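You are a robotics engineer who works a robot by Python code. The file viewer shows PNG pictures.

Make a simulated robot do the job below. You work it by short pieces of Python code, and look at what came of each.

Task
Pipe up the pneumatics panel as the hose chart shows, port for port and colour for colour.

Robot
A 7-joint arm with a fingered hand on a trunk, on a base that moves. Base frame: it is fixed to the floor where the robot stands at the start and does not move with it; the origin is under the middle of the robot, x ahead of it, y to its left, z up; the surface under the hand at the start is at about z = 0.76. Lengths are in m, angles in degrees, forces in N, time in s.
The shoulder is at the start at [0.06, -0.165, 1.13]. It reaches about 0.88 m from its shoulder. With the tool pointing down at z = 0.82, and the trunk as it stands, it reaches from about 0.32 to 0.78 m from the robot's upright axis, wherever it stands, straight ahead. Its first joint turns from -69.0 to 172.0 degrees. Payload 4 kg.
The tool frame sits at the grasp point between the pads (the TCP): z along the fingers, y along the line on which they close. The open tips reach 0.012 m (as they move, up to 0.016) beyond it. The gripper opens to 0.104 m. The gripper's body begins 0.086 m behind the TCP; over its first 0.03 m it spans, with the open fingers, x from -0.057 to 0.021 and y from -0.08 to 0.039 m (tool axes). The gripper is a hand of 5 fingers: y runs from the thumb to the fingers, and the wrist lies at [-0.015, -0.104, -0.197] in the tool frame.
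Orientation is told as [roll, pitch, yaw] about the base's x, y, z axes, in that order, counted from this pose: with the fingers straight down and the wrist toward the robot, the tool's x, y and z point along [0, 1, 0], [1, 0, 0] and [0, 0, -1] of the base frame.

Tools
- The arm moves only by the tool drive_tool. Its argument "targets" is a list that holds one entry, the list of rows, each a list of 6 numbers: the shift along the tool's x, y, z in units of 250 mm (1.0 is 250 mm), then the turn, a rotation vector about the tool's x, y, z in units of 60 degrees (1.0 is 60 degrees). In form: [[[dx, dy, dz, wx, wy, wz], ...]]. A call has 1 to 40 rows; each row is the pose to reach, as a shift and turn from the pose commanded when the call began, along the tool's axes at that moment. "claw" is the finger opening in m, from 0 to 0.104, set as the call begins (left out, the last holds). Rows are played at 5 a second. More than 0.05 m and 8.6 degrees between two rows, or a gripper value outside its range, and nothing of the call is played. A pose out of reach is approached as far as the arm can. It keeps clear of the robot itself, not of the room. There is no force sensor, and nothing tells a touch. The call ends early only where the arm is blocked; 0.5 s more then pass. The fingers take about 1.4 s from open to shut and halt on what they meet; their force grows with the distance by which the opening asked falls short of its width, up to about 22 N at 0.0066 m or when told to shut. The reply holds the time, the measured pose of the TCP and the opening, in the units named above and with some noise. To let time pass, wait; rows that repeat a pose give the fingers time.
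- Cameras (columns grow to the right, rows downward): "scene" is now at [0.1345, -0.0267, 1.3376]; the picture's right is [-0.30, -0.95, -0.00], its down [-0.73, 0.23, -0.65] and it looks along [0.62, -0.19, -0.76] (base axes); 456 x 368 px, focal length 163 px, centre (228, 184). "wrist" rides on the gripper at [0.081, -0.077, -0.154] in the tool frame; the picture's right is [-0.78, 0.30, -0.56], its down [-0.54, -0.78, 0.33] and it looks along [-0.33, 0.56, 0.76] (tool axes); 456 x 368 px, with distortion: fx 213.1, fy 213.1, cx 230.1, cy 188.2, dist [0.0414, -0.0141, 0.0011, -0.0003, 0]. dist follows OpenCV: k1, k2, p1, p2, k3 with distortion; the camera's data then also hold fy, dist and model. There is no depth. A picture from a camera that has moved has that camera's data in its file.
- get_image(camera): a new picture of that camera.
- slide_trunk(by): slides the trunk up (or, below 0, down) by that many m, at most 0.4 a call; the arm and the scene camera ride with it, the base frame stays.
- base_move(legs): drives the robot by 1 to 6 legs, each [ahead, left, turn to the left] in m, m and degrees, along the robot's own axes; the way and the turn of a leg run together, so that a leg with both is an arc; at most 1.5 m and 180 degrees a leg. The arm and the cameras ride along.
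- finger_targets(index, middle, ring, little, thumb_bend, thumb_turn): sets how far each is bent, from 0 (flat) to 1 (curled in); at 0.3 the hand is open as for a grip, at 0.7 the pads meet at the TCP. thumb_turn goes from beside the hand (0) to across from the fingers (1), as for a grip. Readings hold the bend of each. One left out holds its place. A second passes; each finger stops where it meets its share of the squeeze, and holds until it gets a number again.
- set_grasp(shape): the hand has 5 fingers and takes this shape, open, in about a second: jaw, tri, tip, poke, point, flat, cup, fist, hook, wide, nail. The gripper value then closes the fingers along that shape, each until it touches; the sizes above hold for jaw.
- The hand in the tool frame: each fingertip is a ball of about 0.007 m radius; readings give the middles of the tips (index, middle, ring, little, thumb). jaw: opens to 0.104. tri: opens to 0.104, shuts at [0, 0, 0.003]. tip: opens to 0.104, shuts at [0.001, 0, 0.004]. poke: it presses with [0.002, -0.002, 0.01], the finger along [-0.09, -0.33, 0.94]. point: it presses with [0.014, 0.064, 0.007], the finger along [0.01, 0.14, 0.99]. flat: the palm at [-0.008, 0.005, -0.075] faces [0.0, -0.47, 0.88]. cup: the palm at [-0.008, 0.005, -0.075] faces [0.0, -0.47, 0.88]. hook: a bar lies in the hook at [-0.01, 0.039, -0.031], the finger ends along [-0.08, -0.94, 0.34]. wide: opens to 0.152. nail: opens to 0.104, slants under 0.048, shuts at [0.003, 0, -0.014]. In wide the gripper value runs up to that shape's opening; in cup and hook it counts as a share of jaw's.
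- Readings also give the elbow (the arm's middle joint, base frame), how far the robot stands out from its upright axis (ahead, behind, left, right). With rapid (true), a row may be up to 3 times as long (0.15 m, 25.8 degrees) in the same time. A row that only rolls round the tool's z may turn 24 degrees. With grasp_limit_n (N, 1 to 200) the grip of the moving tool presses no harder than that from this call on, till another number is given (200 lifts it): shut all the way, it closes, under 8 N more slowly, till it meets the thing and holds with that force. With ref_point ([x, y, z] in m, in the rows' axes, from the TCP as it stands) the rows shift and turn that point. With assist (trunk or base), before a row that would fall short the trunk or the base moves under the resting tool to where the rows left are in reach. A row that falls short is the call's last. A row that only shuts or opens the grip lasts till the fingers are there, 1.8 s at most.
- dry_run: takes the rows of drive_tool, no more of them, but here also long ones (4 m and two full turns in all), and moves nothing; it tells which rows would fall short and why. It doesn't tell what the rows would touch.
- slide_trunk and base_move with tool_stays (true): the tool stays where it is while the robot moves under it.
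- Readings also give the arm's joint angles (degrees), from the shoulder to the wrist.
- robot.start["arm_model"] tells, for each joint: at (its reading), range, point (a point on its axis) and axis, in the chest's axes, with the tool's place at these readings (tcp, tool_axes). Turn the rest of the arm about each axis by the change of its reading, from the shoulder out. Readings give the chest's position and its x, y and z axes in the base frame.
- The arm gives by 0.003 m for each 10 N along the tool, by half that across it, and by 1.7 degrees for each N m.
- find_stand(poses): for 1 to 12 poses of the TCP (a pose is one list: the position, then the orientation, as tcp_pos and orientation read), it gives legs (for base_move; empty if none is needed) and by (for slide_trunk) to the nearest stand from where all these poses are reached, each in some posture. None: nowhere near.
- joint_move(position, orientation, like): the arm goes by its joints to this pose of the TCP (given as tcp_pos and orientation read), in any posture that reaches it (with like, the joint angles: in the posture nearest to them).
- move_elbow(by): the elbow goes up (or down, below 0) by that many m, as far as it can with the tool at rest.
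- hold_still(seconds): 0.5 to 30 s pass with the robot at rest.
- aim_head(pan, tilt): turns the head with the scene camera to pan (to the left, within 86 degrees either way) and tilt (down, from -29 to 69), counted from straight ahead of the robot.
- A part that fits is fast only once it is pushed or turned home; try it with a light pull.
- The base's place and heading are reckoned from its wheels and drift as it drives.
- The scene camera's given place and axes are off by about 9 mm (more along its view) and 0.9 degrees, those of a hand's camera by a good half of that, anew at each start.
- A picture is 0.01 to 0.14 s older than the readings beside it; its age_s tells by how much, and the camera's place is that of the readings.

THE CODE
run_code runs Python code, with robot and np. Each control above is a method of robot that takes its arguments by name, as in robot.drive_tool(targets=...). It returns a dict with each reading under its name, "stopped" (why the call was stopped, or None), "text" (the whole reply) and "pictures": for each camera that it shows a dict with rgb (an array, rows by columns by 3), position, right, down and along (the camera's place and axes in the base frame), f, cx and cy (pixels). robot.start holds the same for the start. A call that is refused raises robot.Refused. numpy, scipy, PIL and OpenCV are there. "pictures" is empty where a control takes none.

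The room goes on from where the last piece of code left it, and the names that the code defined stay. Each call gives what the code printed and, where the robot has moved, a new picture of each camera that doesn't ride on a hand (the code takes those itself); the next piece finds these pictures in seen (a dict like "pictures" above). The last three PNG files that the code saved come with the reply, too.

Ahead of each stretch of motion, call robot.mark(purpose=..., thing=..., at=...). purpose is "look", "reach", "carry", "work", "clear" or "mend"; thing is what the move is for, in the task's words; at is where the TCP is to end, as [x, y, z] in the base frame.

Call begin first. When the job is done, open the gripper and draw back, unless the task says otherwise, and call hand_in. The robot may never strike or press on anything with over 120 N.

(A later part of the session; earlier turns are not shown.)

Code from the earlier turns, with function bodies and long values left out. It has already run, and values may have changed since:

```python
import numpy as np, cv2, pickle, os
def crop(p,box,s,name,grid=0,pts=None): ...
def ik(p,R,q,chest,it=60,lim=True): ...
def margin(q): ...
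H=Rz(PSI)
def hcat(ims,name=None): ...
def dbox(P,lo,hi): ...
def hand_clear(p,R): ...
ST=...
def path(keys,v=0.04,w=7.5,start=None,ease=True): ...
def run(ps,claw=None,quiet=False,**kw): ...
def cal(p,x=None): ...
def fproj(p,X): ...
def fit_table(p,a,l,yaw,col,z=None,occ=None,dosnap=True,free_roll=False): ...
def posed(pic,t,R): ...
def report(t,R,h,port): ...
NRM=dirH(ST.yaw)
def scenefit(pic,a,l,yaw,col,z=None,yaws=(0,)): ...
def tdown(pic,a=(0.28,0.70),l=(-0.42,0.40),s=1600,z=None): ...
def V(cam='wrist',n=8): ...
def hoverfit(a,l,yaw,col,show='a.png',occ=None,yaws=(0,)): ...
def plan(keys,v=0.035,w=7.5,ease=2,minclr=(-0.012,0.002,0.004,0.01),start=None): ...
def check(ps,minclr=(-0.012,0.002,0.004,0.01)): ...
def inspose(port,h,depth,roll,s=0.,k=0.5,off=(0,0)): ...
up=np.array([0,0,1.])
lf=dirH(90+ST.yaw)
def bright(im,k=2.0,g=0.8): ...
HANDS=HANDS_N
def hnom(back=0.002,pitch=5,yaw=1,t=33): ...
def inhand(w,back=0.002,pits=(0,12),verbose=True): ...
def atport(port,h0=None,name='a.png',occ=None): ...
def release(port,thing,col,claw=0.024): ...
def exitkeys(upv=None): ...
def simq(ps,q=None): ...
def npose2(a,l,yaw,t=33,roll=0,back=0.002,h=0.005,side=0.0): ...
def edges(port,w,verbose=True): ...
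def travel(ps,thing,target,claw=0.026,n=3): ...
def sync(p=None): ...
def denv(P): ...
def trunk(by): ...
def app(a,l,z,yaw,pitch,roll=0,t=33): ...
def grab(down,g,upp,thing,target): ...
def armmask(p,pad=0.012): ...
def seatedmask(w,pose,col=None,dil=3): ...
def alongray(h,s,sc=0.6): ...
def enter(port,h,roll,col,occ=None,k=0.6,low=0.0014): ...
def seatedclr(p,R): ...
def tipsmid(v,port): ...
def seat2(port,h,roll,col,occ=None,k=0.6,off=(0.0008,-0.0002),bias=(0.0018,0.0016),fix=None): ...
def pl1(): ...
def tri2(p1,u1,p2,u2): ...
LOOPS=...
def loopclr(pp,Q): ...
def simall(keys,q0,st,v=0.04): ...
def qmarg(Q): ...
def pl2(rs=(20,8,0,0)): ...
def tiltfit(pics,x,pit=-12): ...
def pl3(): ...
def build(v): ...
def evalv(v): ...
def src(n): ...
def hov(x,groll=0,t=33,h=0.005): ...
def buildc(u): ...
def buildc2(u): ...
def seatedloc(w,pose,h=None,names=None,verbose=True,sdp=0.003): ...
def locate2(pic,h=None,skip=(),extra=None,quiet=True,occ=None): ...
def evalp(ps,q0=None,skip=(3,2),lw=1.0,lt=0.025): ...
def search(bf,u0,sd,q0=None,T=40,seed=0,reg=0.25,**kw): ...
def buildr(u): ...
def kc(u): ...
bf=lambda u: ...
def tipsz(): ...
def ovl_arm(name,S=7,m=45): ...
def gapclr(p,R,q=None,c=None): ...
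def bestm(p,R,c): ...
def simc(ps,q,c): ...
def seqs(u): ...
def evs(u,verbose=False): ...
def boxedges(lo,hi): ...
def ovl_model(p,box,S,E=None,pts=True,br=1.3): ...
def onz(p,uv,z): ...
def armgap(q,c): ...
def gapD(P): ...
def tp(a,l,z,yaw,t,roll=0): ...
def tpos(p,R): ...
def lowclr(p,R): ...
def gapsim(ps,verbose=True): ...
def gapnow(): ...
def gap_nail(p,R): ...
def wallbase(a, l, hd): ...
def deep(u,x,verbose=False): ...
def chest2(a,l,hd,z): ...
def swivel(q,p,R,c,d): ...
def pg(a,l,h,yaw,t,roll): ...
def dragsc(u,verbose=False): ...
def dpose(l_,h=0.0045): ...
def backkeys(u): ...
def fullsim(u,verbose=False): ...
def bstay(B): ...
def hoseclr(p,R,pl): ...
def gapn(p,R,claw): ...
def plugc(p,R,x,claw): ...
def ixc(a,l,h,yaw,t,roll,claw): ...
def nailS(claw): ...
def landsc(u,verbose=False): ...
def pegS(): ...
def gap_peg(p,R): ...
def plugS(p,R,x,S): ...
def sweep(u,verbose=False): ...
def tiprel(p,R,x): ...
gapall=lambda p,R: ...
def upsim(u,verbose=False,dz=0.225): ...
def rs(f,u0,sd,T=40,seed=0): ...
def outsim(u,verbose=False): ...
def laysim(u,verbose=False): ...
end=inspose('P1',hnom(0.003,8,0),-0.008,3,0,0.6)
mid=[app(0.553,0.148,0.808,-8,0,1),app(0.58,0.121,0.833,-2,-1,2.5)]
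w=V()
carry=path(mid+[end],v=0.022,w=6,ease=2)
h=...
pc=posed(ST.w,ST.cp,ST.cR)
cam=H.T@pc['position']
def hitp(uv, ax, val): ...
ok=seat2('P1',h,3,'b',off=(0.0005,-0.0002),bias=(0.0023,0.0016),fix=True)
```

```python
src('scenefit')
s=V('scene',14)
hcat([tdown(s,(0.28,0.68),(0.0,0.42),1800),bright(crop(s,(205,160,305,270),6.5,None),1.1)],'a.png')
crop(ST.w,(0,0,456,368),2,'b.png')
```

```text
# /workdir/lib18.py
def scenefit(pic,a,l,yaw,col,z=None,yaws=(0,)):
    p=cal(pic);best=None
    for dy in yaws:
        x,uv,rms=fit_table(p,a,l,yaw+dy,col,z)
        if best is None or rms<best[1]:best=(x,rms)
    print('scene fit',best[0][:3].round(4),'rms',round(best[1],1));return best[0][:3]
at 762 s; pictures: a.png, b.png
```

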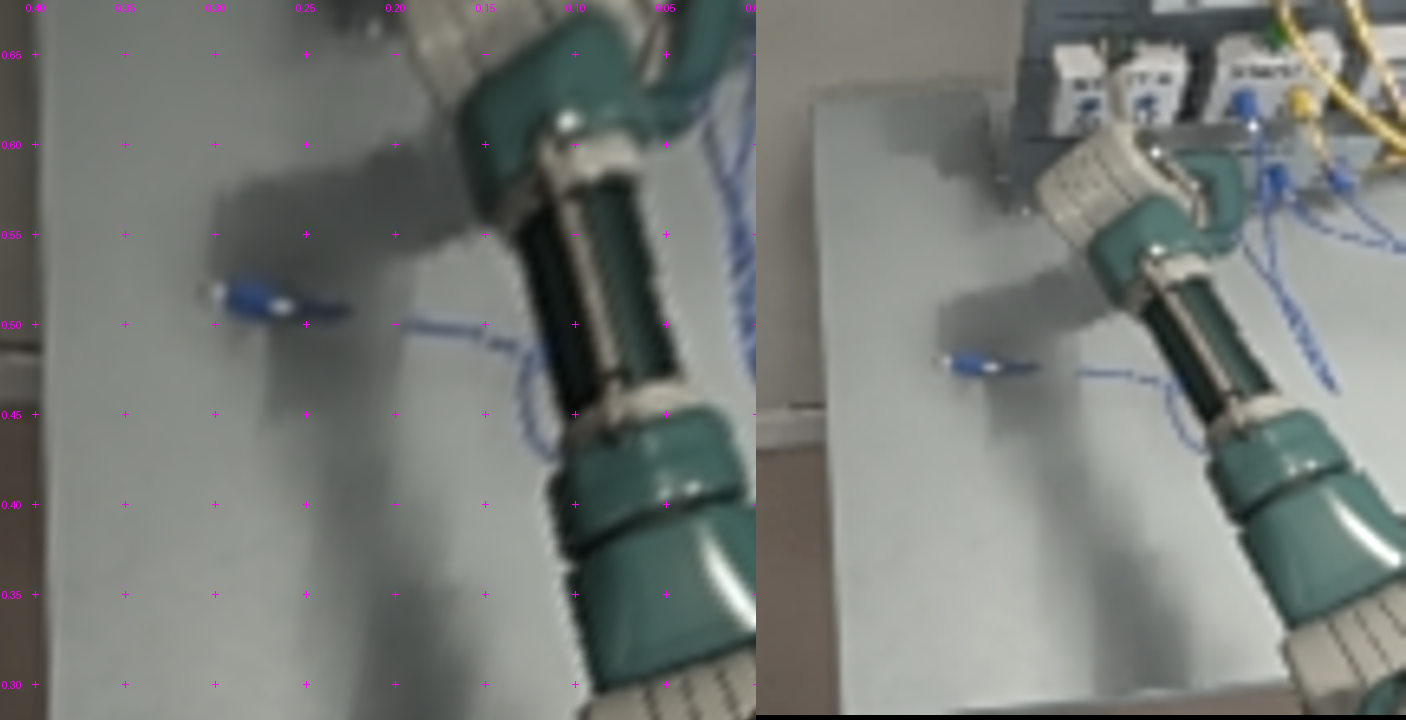

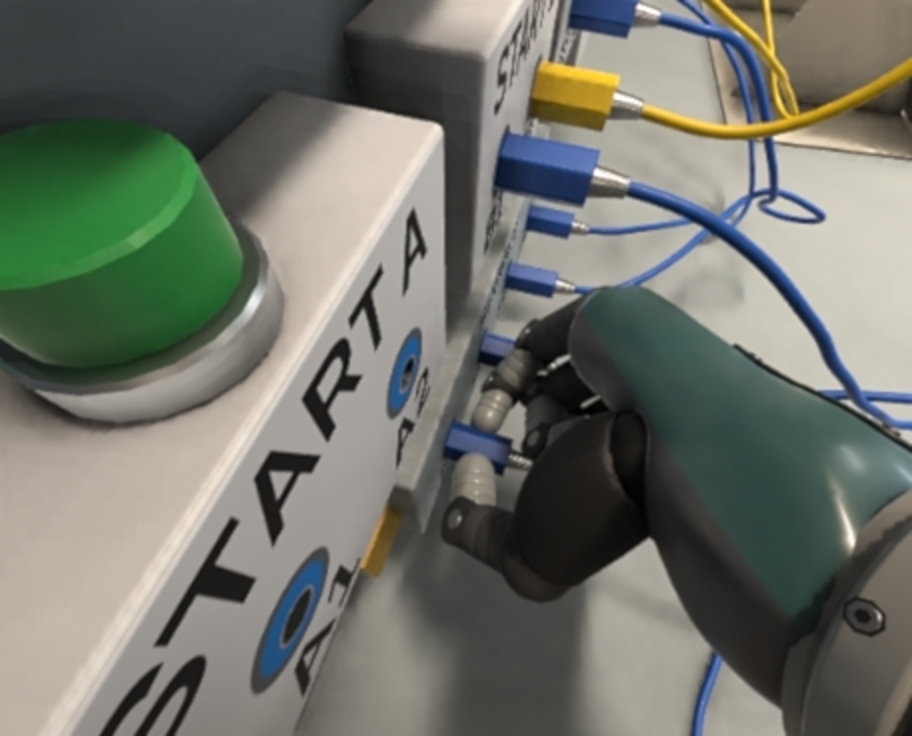

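```python
x=scenefit(s,0.514,0.283,78,'b',yaws=(0,-8,8)) if False else None
p_=cal(s);x_,uv,rms=fit_table(p_,0.514,0.283,78,'b',dosnap=False);print(x_,rms);xt=x_[:3]
sv=dict(ST.seated);ST.seated['P1']='b';ST.seated['A1']='b'
for ro in (8,12,16,20,24,28):
    for d,s_,k_ in ((0.0165,1,1),):
        p_=inspose('A2',hnom(0.003,8,0),d,ro,s_,k_);q,e=ik(*p_,ST.q.copy(),ST.ch)
        print('A2',ro,d,seatedclr(*p_),loopclr([p_],[q]),hand_clear(*p_).round(3),q.round())
ST.seated['A2']='y'
for ro in (0,4,8,12):
    p_=inspose('X',hnom(0.003,8,0),0.0165,ro,1,1);q,e=ik(*p_,ST.q.copy(),ST.ch)
    print('X',ro,seatedclr(*p_),loopclr([p_],[q]),hand_clear(*p_).round(3),q.round())
del ST.seated['A1']
for ro in (0,4,8,12):
    p_=inspose('A1',hnom(0.003,8,0),0.0165,ro,1,1);q,e=ik(*p_,ST.q.copy(),ST.ch)
    print('A1 after A2',ro,seatedclr(*p_),loopclr([p_],[q]),hand_clear(*p_).round(3),q.round())
ST.seated=sv
```

```text
[ 0.5145  0.2801 81.5828 -0.0002] 1.446168943552016
A2 8 0.0165 {'B1': (7, 19.2), 'A1': (8, -0.9)} {'Y': (0.049, 0), 'B1': (0.027, 0)} [ 0.158 -0.002  0.437  0.215] [ 18.  23.  -1.  90. -14. -88. 115.]
A2 12 0.0165 {'B1': (7, 16.4), 'A1': (8, 1.7)} {'Y': (0.047, 0), 'B1': (0.025, 0)} [0.156 0.001 0.434 0.215] [ 17.  23.   1.  91. -10. -88. 114.]
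A2 16 0.0165 {'B1': (7, 14.0), 'A1': (8, 4.4)} {'Y': (0.045, 0), 'B1': (0.023, 0)} [0.154 0.004 0.432 0.215] [ 17.  24.   4.  91.  -6. -87. 114.]
A2 20 0.0165 {'B1': (7, 11.9), 'A1': (8, 7.1)} {'Y': (0.044, 0), 'B1': (0.021, 0)} [0.152 0.006 0.429 0.215] [ 17.  24.   6.  91.  -3. -87. 113.]
A2 24 0.0165 {'B1': (7, 10.5), 'A1': (8, 9.8)} {'Y': (0.043, 0), 'B1': (0.02, 0)} [0.151 0.009 0.426 0.215] [ 17.  24.   8.  91.   1. -87. 113.]
A2 28 0.0165 {'B1': (7, 9.6), 'A1': (8, 12.5)} {'Y': (0.043, 0), 'B1': (0.019, 0)} [0.149 0.009 0.423 0.215] [ 17.  24.  10.  91.   5. -86. 113.]
X 0 {'Y': (6, 2.7)} {'Y': (0.01, 0), 'Z': (0.049, 0)} [0.284 0.001 0.425 0.215] [  26.   29.   -3.   99.  -16. -103.  105.]
X 4 {'Y': (6, 1.9)} {'Y': (0.009, 0), 'Z': (0.046, 0)} [ 0.282 -0.     0.423  0.215] [  26.   29.   -0.  100.  -13. -103.  106.]
X 8 {'Y': (6, 1.5)} {'Y': (0.008, 0), 'Z': (0.044, 0)} [ 0.28  -0.001  0.421  0.215] [  26.   28.    2.  100.   -9. -104.  106.]
X 12 {'Y': (7, 0.1)} {'Y': (0.007, 0), 'Z': (0.042, 0)} [ 0.278 -0.002  0.42   0.215] [  26.   28.    4.  100.   -6. -104.  106.]
A1 after A2 0 {'A2': (6, -0.1)} {} [ 0.162 -0.002  0.484  0.215] [ 20.  20.  -8.  88. -25. -92. 118.]
A1 after A2 4 {'A2': (6, -1.0)} {} [ 0.16  -0.003  0.482  0.215] [ 20.  20.  -6.  89. -21. -91. 117.]
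A1 after A2 8 {'A2': (6, -1.5)} {} [ 0.158 -0.004  0.479  0.215] [ 20.  20.  -4.  90. -18. -91. 117.]
A1 after A2 12 {'A2': (6, -1.4)} {} [ 0.156 -0.005  0.476  0.215] [ 19.  20.  -2.  91. -14. -90. 117.]
at 762 s; pictures: none, as the robot has not moved
```

```python
release('P1','blue plug in P1','b')
LOOPS['P1']=[(0.6,0.111,0.833),(0.54,0.115,0.815),(0.49,0.12,0.785),(0.44,0.11,0.765)]
ek=exitkeys();HV=hov(xt,0,33,0.004)
def bf(u):
    return path(ek+[app(u[0],u[1],u[2],u[3],u[4],u[5]),app(u[6],u[7],u[8],u[9],u[10],u[11]),HV],v=0.035,w=8,ease=2)
u,pt,Q=search(bf,[0.555,0.17,0.875,20,0,0, 0.525,0.25,0.835,58,0,0],[.015,.015,.012,6,5,5, .015,.012,.012,6,5,5],T=20)
check(pt)
```

```text
n 105 score 10.5 u [0.555, 0.17, 0.875, 20.0, 0.0, 0.0, 0.525, 0.25, 0.835, 58.0, 0.0, 0.0]
rows 15 marg 34 dq 9 {'Y': (0.048, 0), 'B1': (0.002, 1), 'P1': (0.025, 0)}
[[ 14.  24.  -3.  80. -19. -77. 121.]
 [  4.  25.  -3.  96. -17. -79. 117.]
 [ -1.  28.  -7. 102. -15. -73. 111.]
 [ -4.  32. -11. 104.  -9. -62. 105.]
 [ -5.  38. -16. 101.  -1. -48.  97.]
 [ -2.  44. -24.  96.   9. -34.  88.]
 [  3.  48. -33.  90.  17. -24.  81.]
 [  3.  48. -34.  90.  18. -23.  80.]]
rows 15 hand [0.022 0.008 0.413 0.223] [14  0  0  0] arm [0.112 0.081 0.37  0.282] [14  0 14  0] margin 34.0 q [  3.  48. -34.  90.  18. -23.  80.] elbow [0.16 0.   1.07]
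at 763 s; pictures: scene
```

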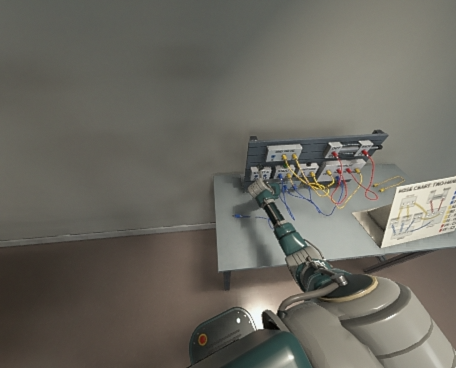

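```python
ek=[(ST.cp-NRM*0.004+up*0.013+lf*0.001,ST.cR),(ST.cp-NRM*0.022+up*0.028+lf*0.02,ST.cR)]
pt=path(ek+[app(0.56,0.19,0.87,20,0,0),app(0.525,0.255,0.83,58,0,0),HV],v=0.03,w=8,ease=2)
pt=path([ek[0]],v=0.02,w=8,ease=False)+path([ek[1],app(0.56,0.19,0.87,20,0,0),app(0.525,0.255,0.83,58,0,0),HV],v=0.03,w=8,ease=2,start=ek[0])
Q,mg,dq=simq(pt);print(loopclr(pt,Q),[seatedclr(*p_) for p_ in pt[:4]]);check(pt)
if ST.ok:
    travel(pt,'blue hose, plug for A1',npose2(*xt,33,0,h=0.004)[0],n=2)
    x=hoverfit(*xt,'b',show='a.png')
```

```text
{'B1': (0.012, 1), 'P1': (0.021, 0)} [{'P2': (6, 14.6), 'B1': (10, 10.3), 'P1': (2, 14.9)}, {'B1': (10, 12.2)}, {}, {}]
rows 16 hand [0.022 0.01  0.413 0.22 ] [15  0  0  0] arm [0.112 0.078 0.369 0.279] [15  0 15  0] margin 33.0 q [  3.  48. -35.  90.  18. -23.  81.] elbow [0.16 0.   1.07]
t 767.3 tcpH [0.5133 0.2794 0.776 ] err mm [ 2.  -4.3  0.9] deg [-0.1   0.01 -0.1 ] open 0.0257 q [  3.  49. -34.  90.  18. -23.  82.] elbowH [0.181 0.004 1.071] chest [0.0862, 0.3629, 1.3003] stopped None
   tips [0.0027, 0.021, -0.0137] [0.0028, -0.02, -0.0157] arm clr [0.113 0.177 0.367 0.394]
hover fit [ 0.5131  0.2808 82.8748 -1.4157] rms 1.4
at 767 s; pictures: scene, a.png
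```

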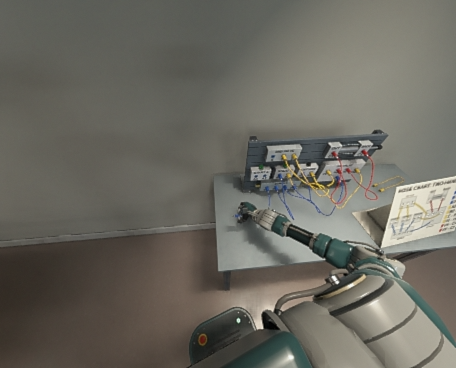

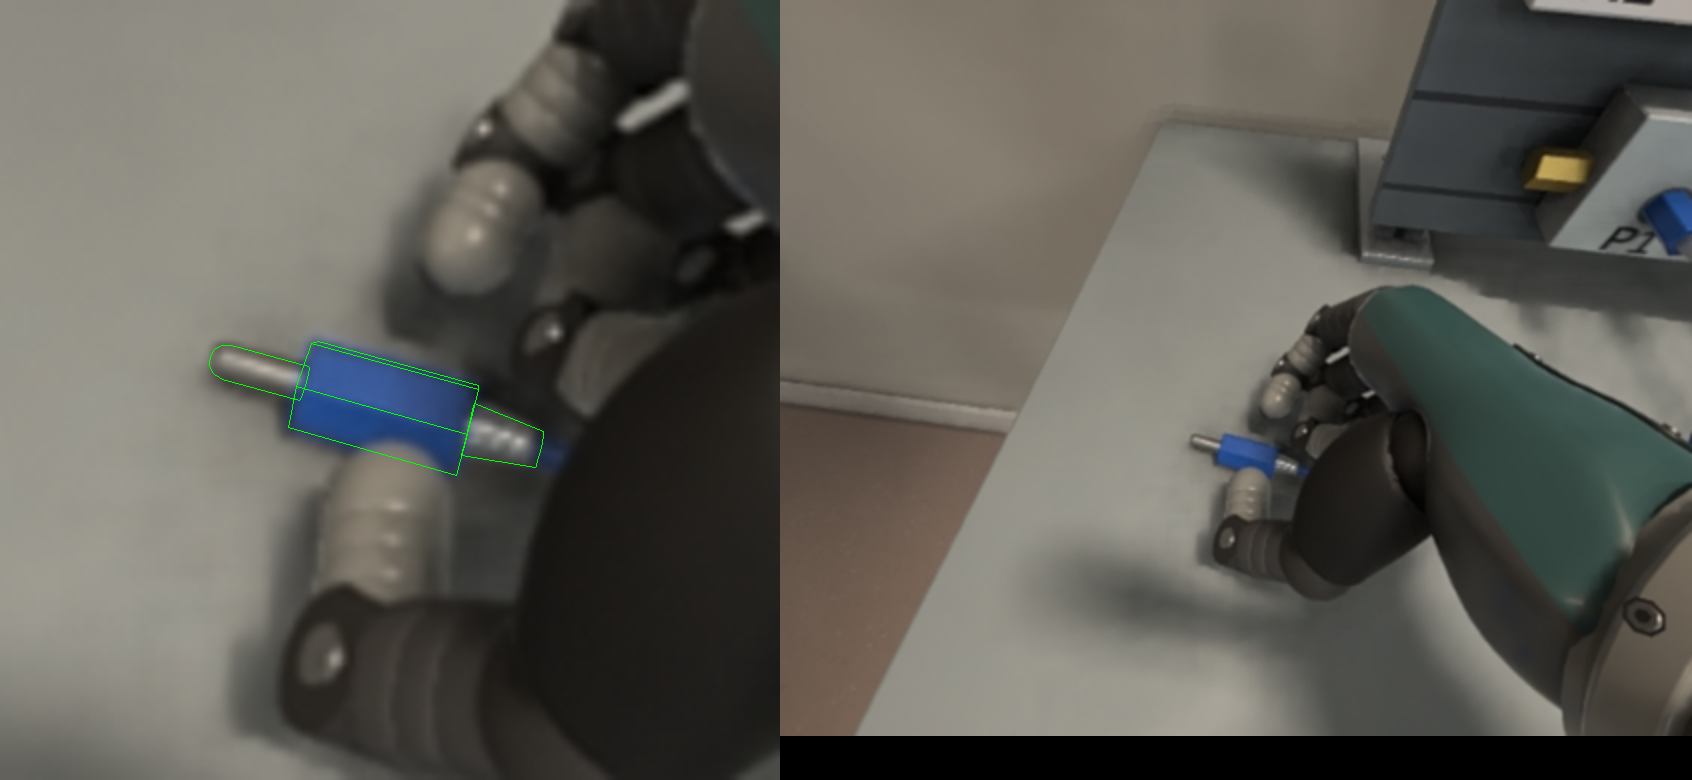

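```python
g=npose2(*x,33,0,h=0.0035)
down=path([(g[0]+[0,0,0.009],g[1]),g],v=0.009,ease=1)
upp=[(g[0]+[0,0,z],g[1]) for z in (0.006,0.014)]
end=inspose('A1',hnom(0.003,8,0),-0.008,2,0,0.6)
mid=[app(0.512,0.272,0.82,66,8,0),app(0.525,0.235,0.88,35,8,1),app(0.565,0.193,0.922,9,1,2)]
carry=path(mid+[end],v=0.024,w=7,ease=2,start=upp[-1])
check(down+upp+carry);Q,mg,dq=simq(down+upp+carry);print(loopclr(down+upp+carry,Q))
if ST.ok:
    ok=grab(down,g,upp,'blue hose, plug for A1',end[0])
    w=V();hb=inhand(w)
    crop(w,(170,150,310,290),6,'a.png')
```

```text
rows 23 hand [-0.003  0.034  0.454  0.23 ] [ 4 22  0 22] arm [0.088 0.124 0.367 0.29 ] [ 4 21  6 21] margin 23.0 q [ 18.  12.   1.  92. -30. -92. 108.] elbow [0.2  0.2  0.99]
{}
closed to 0.0104
lifted 0.0101
in hand: c mm [ 1.2 -0.1 -3. ] yaw,pitch,roll [ 3.   6.  -4.6] ray shift 0.1 rms 2.0 tip [30.3  2.1  0.7] px [206.7 212.3]
at 772 s; pictures: scene, a.png
```

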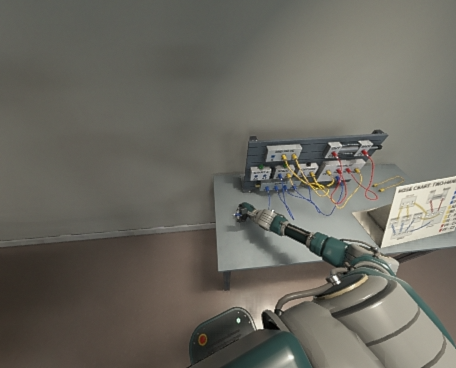

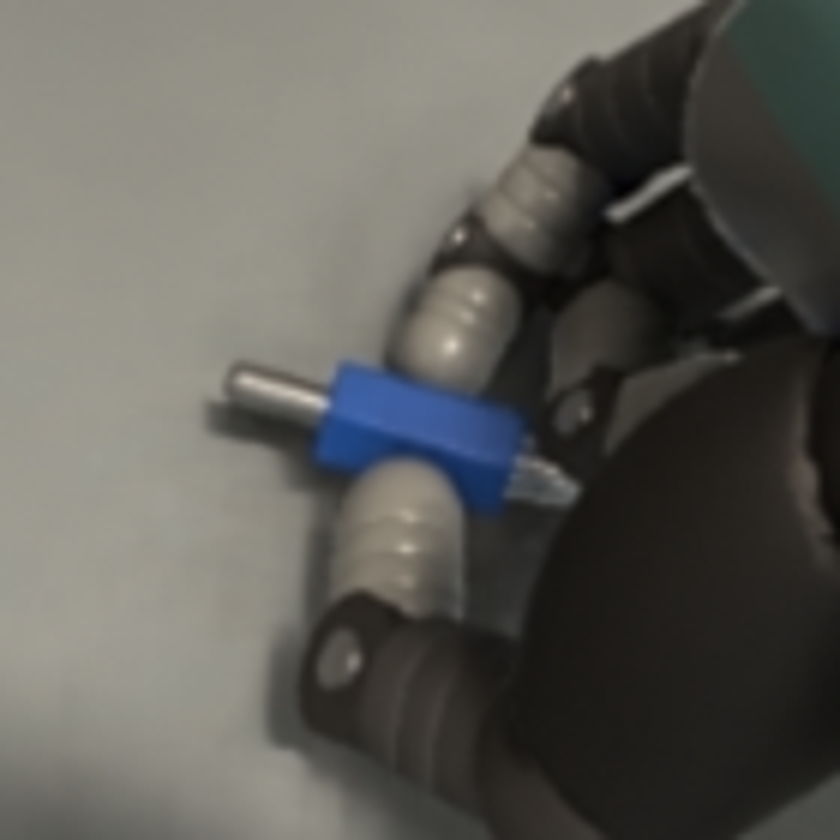

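```python
sync(w)
end=inspose('A1',hnom(0.002,8,1),-0.008,2,0,0.6,off=(0,0.002))
carry=path(mid+[end],v=0.024,w=7,ease=2)
check(carry)
if ST.ok:
    run(carry,claw=0.0,grasp_limit_n=18)
    h=atport('A1');print(tipsmid(ST.w,'A1'))
```

```text
rows 16 hand [0.018 0.033 0.456 0.229] [ 0 15  0 15] arm [0.106 0.122 0.375 0.288] [ 0 14  0 14] margin 23.0 q [ 18.  11.   2.  92. -31. -92. 108.] elbow [0.2  0.2  0.99]
t 774.8 tcpH [0.6055 0.18   0.9161] err mm [-0.  -1.7  1.4] deg [ 0.12 -0.01  0.04] open 0.0073 q [ 18.  12.   1.  93. -29. -92. 108.] elbowH [0.218 0.198 0.989] chest [0.0866, 0.3652, 1.2997] stopped None
   tips [0.0034, 0.0098, -0.0124] [0.0038, -0.0141, -0.015] arm clr [0.177 0.124 0.506 0.291]
in hand: c mm [ 2.  -0.2 -3.6] yaw,pitch,roll [-3.5 23.4  0.3] ray shift 0.1 rms 3.2 tip [29.4  0.1  7.9] px [208.3 206.3]
loc {'A1': 0.1, 'A2': 0.1} camdata-loc [-0.2 -2.2  1.3]
W317 seated ['R1', 'R2', 'P2', 'B1', 'B2', 'P1'] shift [0.3 0.5 0.2] rms 3.3
tip-port (in,left,up) mm [-8.3  0.3  5.5] yaw,pitch [-4.4 19.7]
(array([-36.4,   2.5,  -0.4]), 'hand yaw,pitch,roll', array([-0.3, -3.1,  2.3]))
at 775 s; pictures: scene, a.png
```

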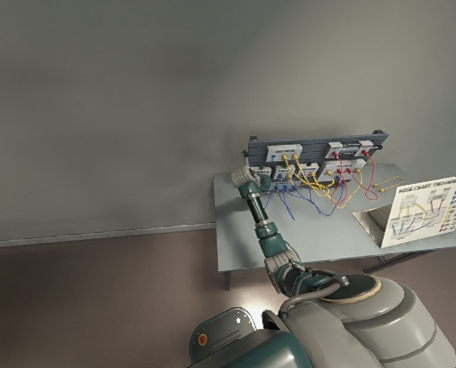

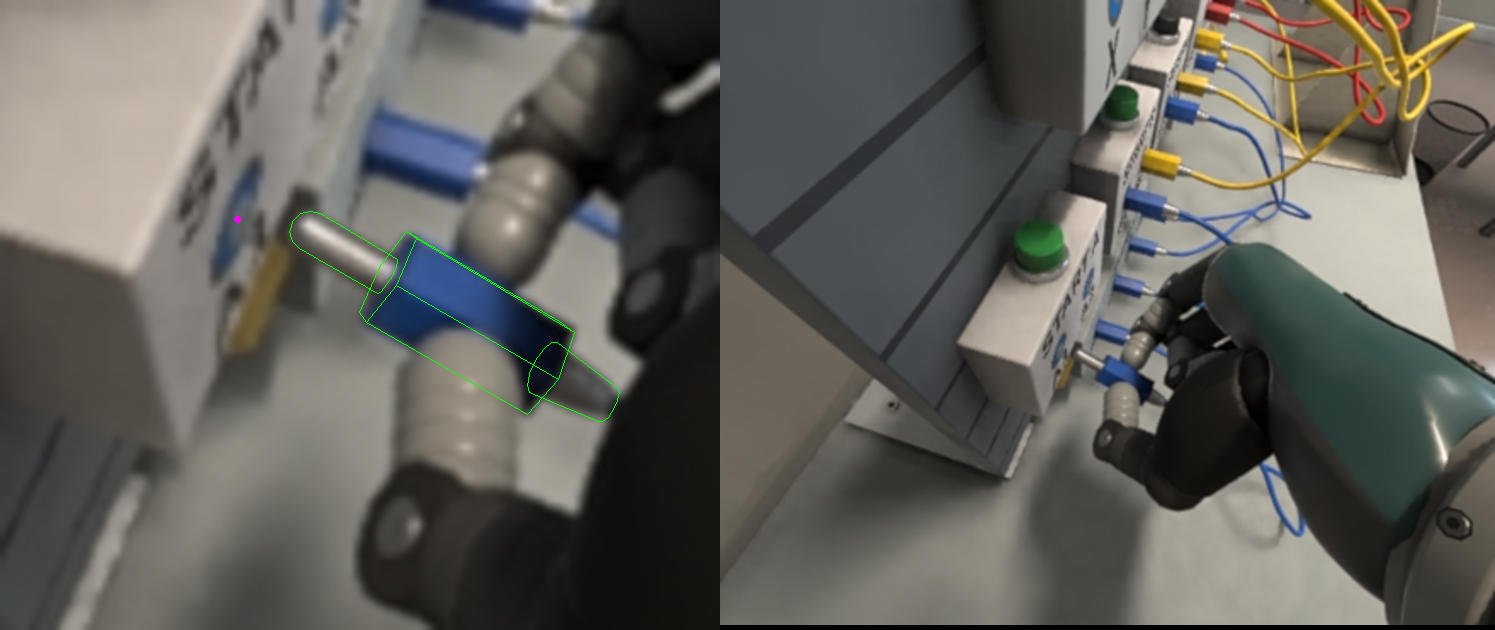

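```python
src('blendF');src('pivot');src('wiggle')
def btn(p,R):
    P_=(HANDS[:,:3]@R.T+p)@H;d=dbox(P_,[0.642,0.146,0.96],[0.672,0.176,0.995])-HANDS[:,3];return int(d.argmin()),round(d.min(),4)
for k_ in (0.6,0.45,0.3):
    for d in (-0.004,0.0045):
        p_=inspose('A1',h,d,2,0,k_);q,e=ik(*p_,ST.q.copy(),ST.ch);D=denv((HANDS[:,:3]@p_[1].T+p_[0])@H)-HANDS[:,3]
        print(k_,d,btn(*p_),D[1].round(3),q.round(),margin(q).min().round())
```

```text
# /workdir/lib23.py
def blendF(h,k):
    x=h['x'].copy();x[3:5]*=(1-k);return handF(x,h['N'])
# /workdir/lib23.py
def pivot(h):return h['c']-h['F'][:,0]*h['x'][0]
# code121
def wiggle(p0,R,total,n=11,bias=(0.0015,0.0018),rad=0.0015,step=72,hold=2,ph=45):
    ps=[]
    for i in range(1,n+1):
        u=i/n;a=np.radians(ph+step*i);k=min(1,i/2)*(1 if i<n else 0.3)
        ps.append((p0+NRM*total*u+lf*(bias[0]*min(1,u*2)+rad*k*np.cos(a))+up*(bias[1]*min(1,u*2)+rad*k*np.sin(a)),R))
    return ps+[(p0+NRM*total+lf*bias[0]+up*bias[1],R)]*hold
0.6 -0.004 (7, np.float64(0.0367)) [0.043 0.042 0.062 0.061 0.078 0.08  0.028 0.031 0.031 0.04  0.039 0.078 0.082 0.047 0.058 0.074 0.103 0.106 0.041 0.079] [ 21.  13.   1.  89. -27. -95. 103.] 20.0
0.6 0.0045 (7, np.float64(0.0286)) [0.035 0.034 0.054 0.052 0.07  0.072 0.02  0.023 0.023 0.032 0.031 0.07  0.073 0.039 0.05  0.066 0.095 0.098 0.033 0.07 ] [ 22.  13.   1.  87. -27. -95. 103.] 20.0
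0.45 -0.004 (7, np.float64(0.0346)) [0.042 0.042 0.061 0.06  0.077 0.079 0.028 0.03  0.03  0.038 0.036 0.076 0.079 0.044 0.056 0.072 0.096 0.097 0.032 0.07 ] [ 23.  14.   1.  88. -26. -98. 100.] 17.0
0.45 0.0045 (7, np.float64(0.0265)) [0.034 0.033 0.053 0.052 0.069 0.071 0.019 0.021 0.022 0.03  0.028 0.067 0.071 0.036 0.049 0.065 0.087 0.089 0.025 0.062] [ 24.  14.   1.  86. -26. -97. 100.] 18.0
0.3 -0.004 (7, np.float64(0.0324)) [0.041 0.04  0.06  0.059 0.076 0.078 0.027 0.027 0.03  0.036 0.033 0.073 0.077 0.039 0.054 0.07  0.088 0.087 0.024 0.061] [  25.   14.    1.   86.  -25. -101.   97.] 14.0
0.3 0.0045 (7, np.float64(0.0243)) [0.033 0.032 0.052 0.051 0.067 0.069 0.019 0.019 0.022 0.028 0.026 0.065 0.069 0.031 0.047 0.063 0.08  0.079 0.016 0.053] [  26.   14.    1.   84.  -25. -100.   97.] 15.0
at 775 s; pictures: none, as the robot has not moved
```

```python
off=(0.0005,-0.0002)
ps=plan([inspose('A1',h,-0.004,2,0,0.4,off=off)],v=0.005,w=3.5)
if ST.ok:
    run(ps,quiet=True);h2=atport('A1',h);print(tipsmid(ST.w,'A1'));report(ST.cp,ST.cR,h,'A1');print(ST.r['opening'])
```

```text
rows 7 hand [0.163 0.027 0.476 0.197] [0 6 6 6] arm [0.178 0.092 0.5   0.259] [0 5 5 5] margin 16.0 q [ 23.  14.   1.  87. -25. -99.  99.] elbow [0.23 0.2  1.  ]
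in hand: c mm [ 2.  -0.2 -4.1] yaw,pitch,roll [-4.1 22.1  1.8] ray shift -0.7 rms 2.1 tip [29.5 -0.2  6.8] px [208.3 206.6]
loc {} camdata-loc [-0. -0. -0.]
W318 seated ['R1', 'R2', 'P2', 'B1', 'B2', 'P1'] shift [1.5 1.4 0.1] rms 3.8
tip-port (in,left,up) mm [-2.7  1.2 -0.7] yaw,pitch [-2.1  7.9]
(array([-31.3,   2.3,  -0.1]), 'hand yaw,pitch,roll', array([  2.6, -13.9,   2.2]))
tip-port (in,left,up) mm [-2.5  1.5  0.5] yaw,pitch [-1.5  9.2]
0.0073
at 776 s; pictures: scene, a.png
```

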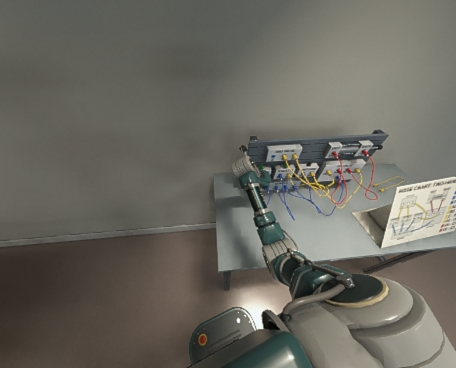

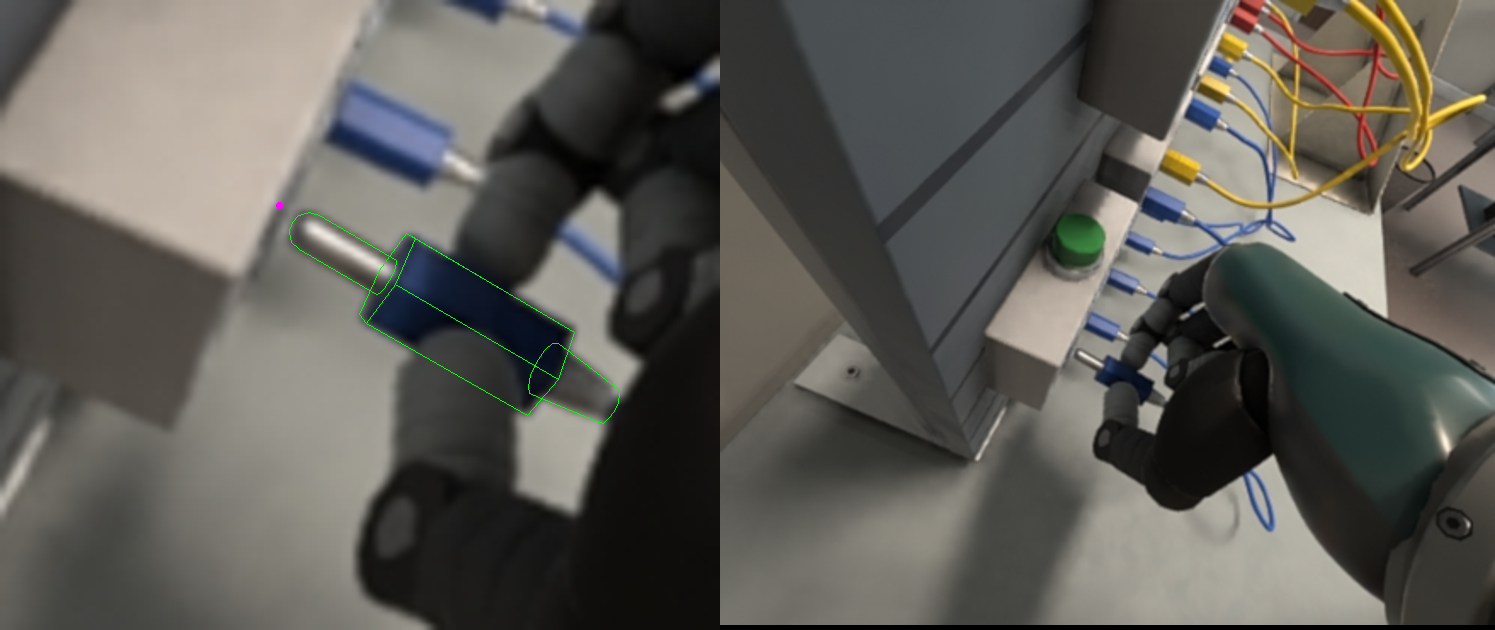

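```python
hm=dict(h2);hm['tip']=(h['tip']+h2['tip'])/2;hm['c']=(h['c']+h2['c'])/2
ok=seat2('A1',hm,2,'b',k=0.4,off=(0.0005,-0.0002),bias=(0.0023,0.0016),fix=True);print(ok,ST.r['opening'])
try:edges('A1',ST.w)
except Exception as e:print(e)
```

```text
tip-port (in,left,up) mm [-2.6  1.4 -0.1] yaw,pitch [-2.1  7.9]
rows 5 hand [0.164 0.019 0.477 0.191] [0 3 0 3] arm [0.184 0.086 0.501 0.253] [0 3 1 3] margin 17.0 q [ 24.  14.   1.  86. -25. -97.  99.] elbow [0.23 0.2  1.01]
in hand: c mm [ 1.7 -0.2 -3.4] yaw,pitch,roll [-4.6 24.2  1.6] ray shift -0.7 rms 2.2 tip [28.6 -0.1  8.2] px [209.3 206.3]
loc {'A2': 7.6} camdata-loc [-0.3 -0.2  0.2]
W319 seated ['R1', 'R2', 'P2', 'B1', 'B2', 'P1'] shift [1.3 2.4 0.1] rms 3.7
tip-port (in,left,up) mm [ 2.  -0.4  0.8] yaw,pitch [-2.2 10.7]
(array([-26.3,   0.7,  -0.7]), 'hand yaw,pitch,roll', array([  3. , -13.1,   2.5])) cmd-loc [1.9 1.  0.3]
rows 16 hand [0.164 0.003 0.478 0.205] [ 5 14  0  0] arm [0.178 0.099 0.503 0.266] [2 0 0 0] margin 21.0 q [ 22.  12.   1.  87. -30. -88. 110.] elbow [0.22 0.2  1.  ]
loc {'X': 0.1, 'A2': 0.2} camdata-loc [-1.  -1.5 -0.3]
W320 seated ['R1', 'R2', 'B1', 'B2'] shift [ 0.3  0.1 -0.2] rms 3.2
A1 depth mm 14.9 side -0.4 yaw,pitch,roll [ 1.4 -0.6 -5.1] rms 2.3
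tips rel plug centre (ahead,left,up) mm [-0.2  0.3  5.1]
overshoot 6.7
loc {'A2': 0.2} camdata-loc [-3.  -0.8  0.1]
W321 seated ['R1', 'R2', 'B1', 'B2'] shift [ 0.1 -0.2 -0.2] rms 3.2
A1 depth mm 14.7 side -0.4 yaw,pitch,roll [-2.3 -0.4 -2.6] rms 2.6
tips rel plug centre (ahead,left,up) mm [-0.6 -0.2  4.9]
pull load mm 3.0
True 0.0076
A1 W321 front, rear (chroma), front (luma) (np.float64(-0.6), np.float64(-25.7), np.float64(-0.2))
at 783 s; pictures: scene, a.png
```

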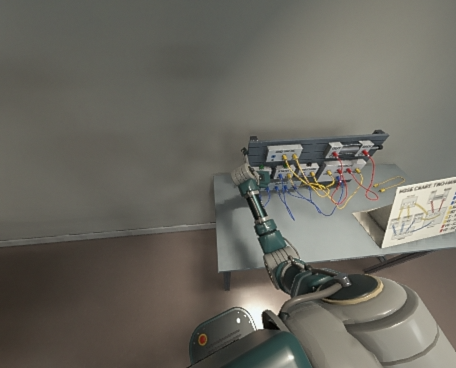

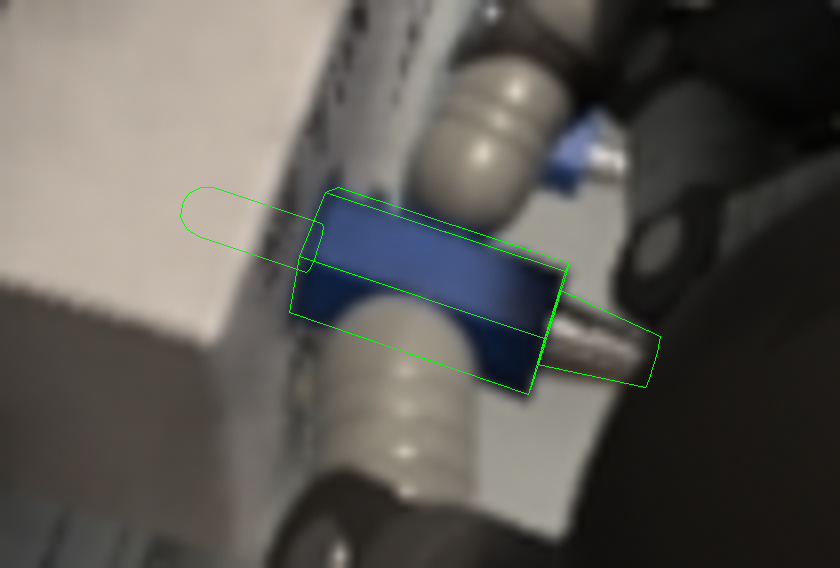

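```python
src('findsrc')
import linecache
keys=sorted([k for k in linecache.cache if str(k).startswith('code')],key=lambda k:int(k[4:]))
print(len(keys),keys[:3],keys[-3:])
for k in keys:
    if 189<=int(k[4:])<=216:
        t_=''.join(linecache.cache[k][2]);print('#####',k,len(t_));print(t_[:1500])
```

```text
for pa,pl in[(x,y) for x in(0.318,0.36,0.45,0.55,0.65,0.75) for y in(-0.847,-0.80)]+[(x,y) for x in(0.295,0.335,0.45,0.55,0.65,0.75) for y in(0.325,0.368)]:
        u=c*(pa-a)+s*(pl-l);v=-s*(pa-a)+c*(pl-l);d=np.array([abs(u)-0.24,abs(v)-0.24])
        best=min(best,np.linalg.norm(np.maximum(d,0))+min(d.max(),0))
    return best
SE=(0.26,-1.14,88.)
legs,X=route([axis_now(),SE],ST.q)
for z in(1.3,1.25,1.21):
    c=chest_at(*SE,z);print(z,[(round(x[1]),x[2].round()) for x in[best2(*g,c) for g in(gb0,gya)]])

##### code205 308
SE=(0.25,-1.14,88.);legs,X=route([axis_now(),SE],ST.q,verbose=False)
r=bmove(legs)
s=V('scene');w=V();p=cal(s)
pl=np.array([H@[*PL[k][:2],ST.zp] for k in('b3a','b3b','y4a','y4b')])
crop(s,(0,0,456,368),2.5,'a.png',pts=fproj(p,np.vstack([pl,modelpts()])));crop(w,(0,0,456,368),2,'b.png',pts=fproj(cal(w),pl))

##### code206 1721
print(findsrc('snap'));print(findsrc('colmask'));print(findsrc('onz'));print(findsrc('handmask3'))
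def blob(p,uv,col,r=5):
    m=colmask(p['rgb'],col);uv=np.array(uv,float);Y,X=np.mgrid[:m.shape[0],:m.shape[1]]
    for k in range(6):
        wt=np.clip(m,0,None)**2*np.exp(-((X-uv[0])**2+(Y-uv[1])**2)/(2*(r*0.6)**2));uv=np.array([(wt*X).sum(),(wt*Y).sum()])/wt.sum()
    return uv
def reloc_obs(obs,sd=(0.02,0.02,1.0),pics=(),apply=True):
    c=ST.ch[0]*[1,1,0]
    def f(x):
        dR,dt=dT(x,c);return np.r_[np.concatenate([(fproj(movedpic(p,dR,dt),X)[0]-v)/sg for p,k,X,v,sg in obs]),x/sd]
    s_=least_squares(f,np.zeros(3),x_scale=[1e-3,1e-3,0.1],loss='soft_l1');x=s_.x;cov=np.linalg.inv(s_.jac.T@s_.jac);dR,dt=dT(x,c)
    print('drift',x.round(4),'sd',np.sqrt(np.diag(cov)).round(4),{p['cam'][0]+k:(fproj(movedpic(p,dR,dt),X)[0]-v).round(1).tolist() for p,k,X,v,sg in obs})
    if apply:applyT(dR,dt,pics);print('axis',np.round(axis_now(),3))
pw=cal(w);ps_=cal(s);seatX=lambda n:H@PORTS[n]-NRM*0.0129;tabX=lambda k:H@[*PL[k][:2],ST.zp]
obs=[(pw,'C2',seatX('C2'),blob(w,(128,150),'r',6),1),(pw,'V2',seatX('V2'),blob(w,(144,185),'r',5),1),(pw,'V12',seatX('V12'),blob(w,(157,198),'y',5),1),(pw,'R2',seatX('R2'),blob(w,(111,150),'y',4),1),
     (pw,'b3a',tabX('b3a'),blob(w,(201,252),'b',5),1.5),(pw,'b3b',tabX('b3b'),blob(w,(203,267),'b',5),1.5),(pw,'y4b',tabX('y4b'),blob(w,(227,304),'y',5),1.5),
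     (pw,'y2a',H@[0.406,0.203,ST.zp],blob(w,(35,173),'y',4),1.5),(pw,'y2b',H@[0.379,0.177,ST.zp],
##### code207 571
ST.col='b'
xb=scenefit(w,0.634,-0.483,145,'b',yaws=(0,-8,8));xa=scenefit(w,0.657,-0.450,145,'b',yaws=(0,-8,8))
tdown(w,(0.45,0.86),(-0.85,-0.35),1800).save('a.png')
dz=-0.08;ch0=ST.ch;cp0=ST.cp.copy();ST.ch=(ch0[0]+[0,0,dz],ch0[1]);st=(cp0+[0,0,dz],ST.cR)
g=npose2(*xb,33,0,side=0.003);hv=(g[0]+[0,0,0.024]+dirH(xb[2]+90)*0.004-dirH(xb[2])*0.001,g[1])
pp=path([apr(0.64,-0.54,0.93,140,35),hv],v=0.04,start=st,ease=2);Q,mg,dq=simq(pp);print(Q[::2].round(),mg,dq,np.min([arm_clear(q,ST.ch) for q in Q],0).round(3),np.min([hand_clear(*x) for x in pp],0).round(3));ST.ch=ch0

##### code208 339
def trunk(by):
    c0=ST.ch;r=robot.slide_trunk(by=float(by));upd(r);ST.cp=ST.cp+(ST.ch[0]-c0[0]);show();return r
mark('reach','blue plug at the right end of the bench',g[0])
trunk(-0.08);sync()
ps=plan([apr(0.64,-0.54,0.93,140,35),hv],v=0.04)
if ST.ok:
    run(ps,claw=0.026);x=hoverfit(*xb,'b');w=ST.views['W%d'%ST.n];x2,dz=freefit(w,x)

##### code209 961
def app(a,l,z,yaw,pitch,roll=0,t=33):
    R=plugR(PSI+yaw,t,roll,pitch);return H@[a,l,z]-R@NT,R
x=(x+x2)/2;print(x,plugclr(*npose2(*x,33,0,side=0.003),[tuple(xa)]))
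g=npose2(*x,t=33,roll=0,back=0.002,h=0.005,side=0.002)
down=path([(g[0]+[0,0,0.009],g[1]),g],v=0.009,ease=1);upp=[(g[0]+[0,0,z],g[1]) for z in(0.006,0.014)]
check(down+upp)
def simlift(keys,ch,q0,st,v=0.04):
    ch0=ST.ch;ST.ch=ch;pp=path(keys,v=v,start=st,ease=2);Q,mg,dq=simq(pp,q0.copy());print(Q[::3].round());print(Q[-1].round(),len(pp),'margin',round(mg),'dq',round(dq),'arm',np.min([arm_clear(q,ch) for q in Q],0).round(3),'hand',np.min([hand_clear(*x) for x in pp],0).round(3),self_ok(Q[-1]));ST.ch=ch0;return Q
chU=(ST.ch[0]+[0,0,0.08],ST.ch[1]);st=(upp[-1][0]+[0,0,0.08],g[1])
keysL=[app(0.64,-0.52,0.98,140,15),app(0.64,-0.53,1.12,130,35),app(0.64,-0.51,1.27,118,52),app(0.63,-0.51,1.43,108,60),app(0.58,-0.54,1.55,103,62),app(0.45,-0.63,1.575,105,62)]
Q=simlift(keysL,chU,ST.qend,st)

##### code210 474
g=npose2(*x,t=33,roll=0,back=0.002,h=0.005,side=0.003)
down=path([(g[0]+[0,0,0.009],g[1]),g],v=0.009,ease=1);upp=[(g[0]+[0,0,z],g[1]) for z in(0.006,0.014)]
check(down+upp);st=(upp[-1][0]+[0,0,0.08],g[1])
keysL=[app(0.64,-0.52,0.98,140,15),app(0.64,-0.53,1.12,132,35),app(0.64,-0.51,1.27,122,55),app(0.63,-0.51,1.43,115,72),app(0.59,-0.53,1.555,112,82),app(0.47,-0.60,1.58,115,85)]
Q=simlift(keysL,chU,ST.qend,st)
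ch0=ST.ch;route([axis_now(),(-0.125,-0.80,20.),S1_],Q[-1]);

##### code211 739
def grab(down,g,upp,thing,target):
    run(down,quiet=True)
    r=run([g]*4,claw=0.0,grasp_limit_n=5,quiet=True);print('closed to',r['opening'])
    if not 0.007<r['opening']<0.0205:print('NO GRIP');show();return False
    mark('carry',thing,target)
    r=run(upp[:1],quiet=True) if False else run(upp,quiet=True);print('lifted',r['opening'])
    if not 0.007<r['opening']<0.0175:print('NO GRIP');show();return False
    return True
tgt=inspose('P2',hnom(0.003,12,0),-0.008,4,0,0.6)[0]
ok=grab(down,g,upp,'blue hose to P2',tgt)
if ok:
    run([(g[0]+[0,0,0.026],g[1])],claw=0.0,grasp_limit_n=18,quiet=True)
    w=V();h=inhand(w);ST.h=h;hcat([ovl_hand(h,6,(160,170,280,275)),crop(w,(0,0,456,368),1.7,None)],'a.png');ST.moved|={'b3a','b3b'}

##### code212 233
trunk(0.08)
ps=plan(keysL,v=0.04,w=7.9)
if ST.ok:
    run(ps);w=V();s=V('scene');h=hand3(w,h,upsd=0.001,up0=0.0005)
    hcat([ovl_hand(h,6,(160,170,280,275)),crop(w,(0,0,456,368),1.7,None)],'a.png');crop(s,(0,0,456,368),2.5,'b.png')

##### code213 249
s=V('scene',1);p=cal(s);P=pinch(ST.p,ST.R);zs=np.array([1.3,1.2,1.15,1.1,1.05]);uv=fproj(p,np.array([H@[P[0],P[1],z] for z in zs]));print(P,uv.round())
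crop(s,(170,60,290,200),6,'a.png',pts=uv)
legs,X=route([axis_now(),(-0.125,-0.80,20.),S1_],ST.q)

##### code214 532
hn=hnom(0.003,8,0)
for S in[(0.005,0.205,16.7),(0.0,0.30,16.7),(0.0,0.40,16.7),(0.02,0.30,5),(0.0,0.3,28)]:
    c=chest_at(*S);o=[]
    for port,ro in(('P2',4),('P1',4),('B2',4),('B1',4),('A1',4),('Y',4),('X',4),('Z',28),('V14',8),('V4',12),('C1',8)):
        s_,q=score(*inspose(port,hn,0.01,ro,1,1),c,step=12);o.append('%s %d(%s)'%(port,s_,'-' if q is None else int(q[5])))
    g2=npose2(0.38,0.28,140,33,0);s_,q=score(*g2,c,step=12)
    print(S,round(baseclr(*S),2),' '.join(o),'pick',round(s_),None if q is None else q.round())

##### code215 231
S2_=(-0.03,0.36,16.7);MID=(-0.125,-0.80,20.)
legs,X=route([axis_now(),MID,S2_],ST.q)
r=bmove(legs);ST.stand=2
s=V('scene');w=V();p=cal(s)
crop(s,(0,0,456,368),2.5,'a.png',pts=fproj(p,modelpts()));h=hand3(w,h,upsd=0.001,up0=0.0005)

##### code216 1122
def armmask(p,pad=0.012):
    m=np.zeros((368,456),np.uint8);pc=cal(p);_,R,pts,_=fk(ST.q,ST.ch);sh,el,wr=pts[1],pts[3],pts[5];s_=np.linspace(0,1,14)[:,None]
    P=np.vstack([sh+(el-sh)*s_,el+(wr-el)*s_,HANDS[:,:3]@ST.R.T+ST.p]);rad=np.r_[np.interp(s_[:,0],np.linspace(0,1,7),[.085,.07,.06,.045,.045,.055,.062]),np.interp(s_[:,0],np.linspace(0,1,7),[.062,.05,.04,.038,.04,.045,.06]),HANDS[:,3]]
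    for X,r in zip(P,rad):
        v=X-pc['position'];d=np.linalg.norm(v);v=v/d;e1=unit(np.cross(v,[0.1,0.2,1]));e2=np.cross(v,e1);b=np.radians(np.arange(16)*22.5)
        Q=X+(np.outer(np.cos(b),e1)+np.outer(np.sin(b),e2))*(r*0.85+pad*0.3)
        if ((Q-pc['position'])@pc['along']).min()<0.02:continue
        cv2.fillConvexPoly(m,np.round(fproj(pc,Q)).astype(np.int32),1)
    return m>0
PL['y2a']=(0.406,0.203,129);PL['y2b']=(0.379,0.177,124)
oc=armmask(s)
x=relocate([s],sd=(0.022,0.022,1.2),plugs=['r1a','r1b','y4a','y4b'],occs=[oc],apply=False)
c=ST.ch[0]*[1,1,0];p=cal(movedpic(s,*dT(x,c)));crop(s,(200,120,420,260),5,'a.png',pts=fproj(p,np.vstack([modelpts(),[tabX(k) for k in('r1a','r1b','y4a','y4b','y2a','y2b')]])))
at 783 s; pictures: none, as the robot has not moved
```

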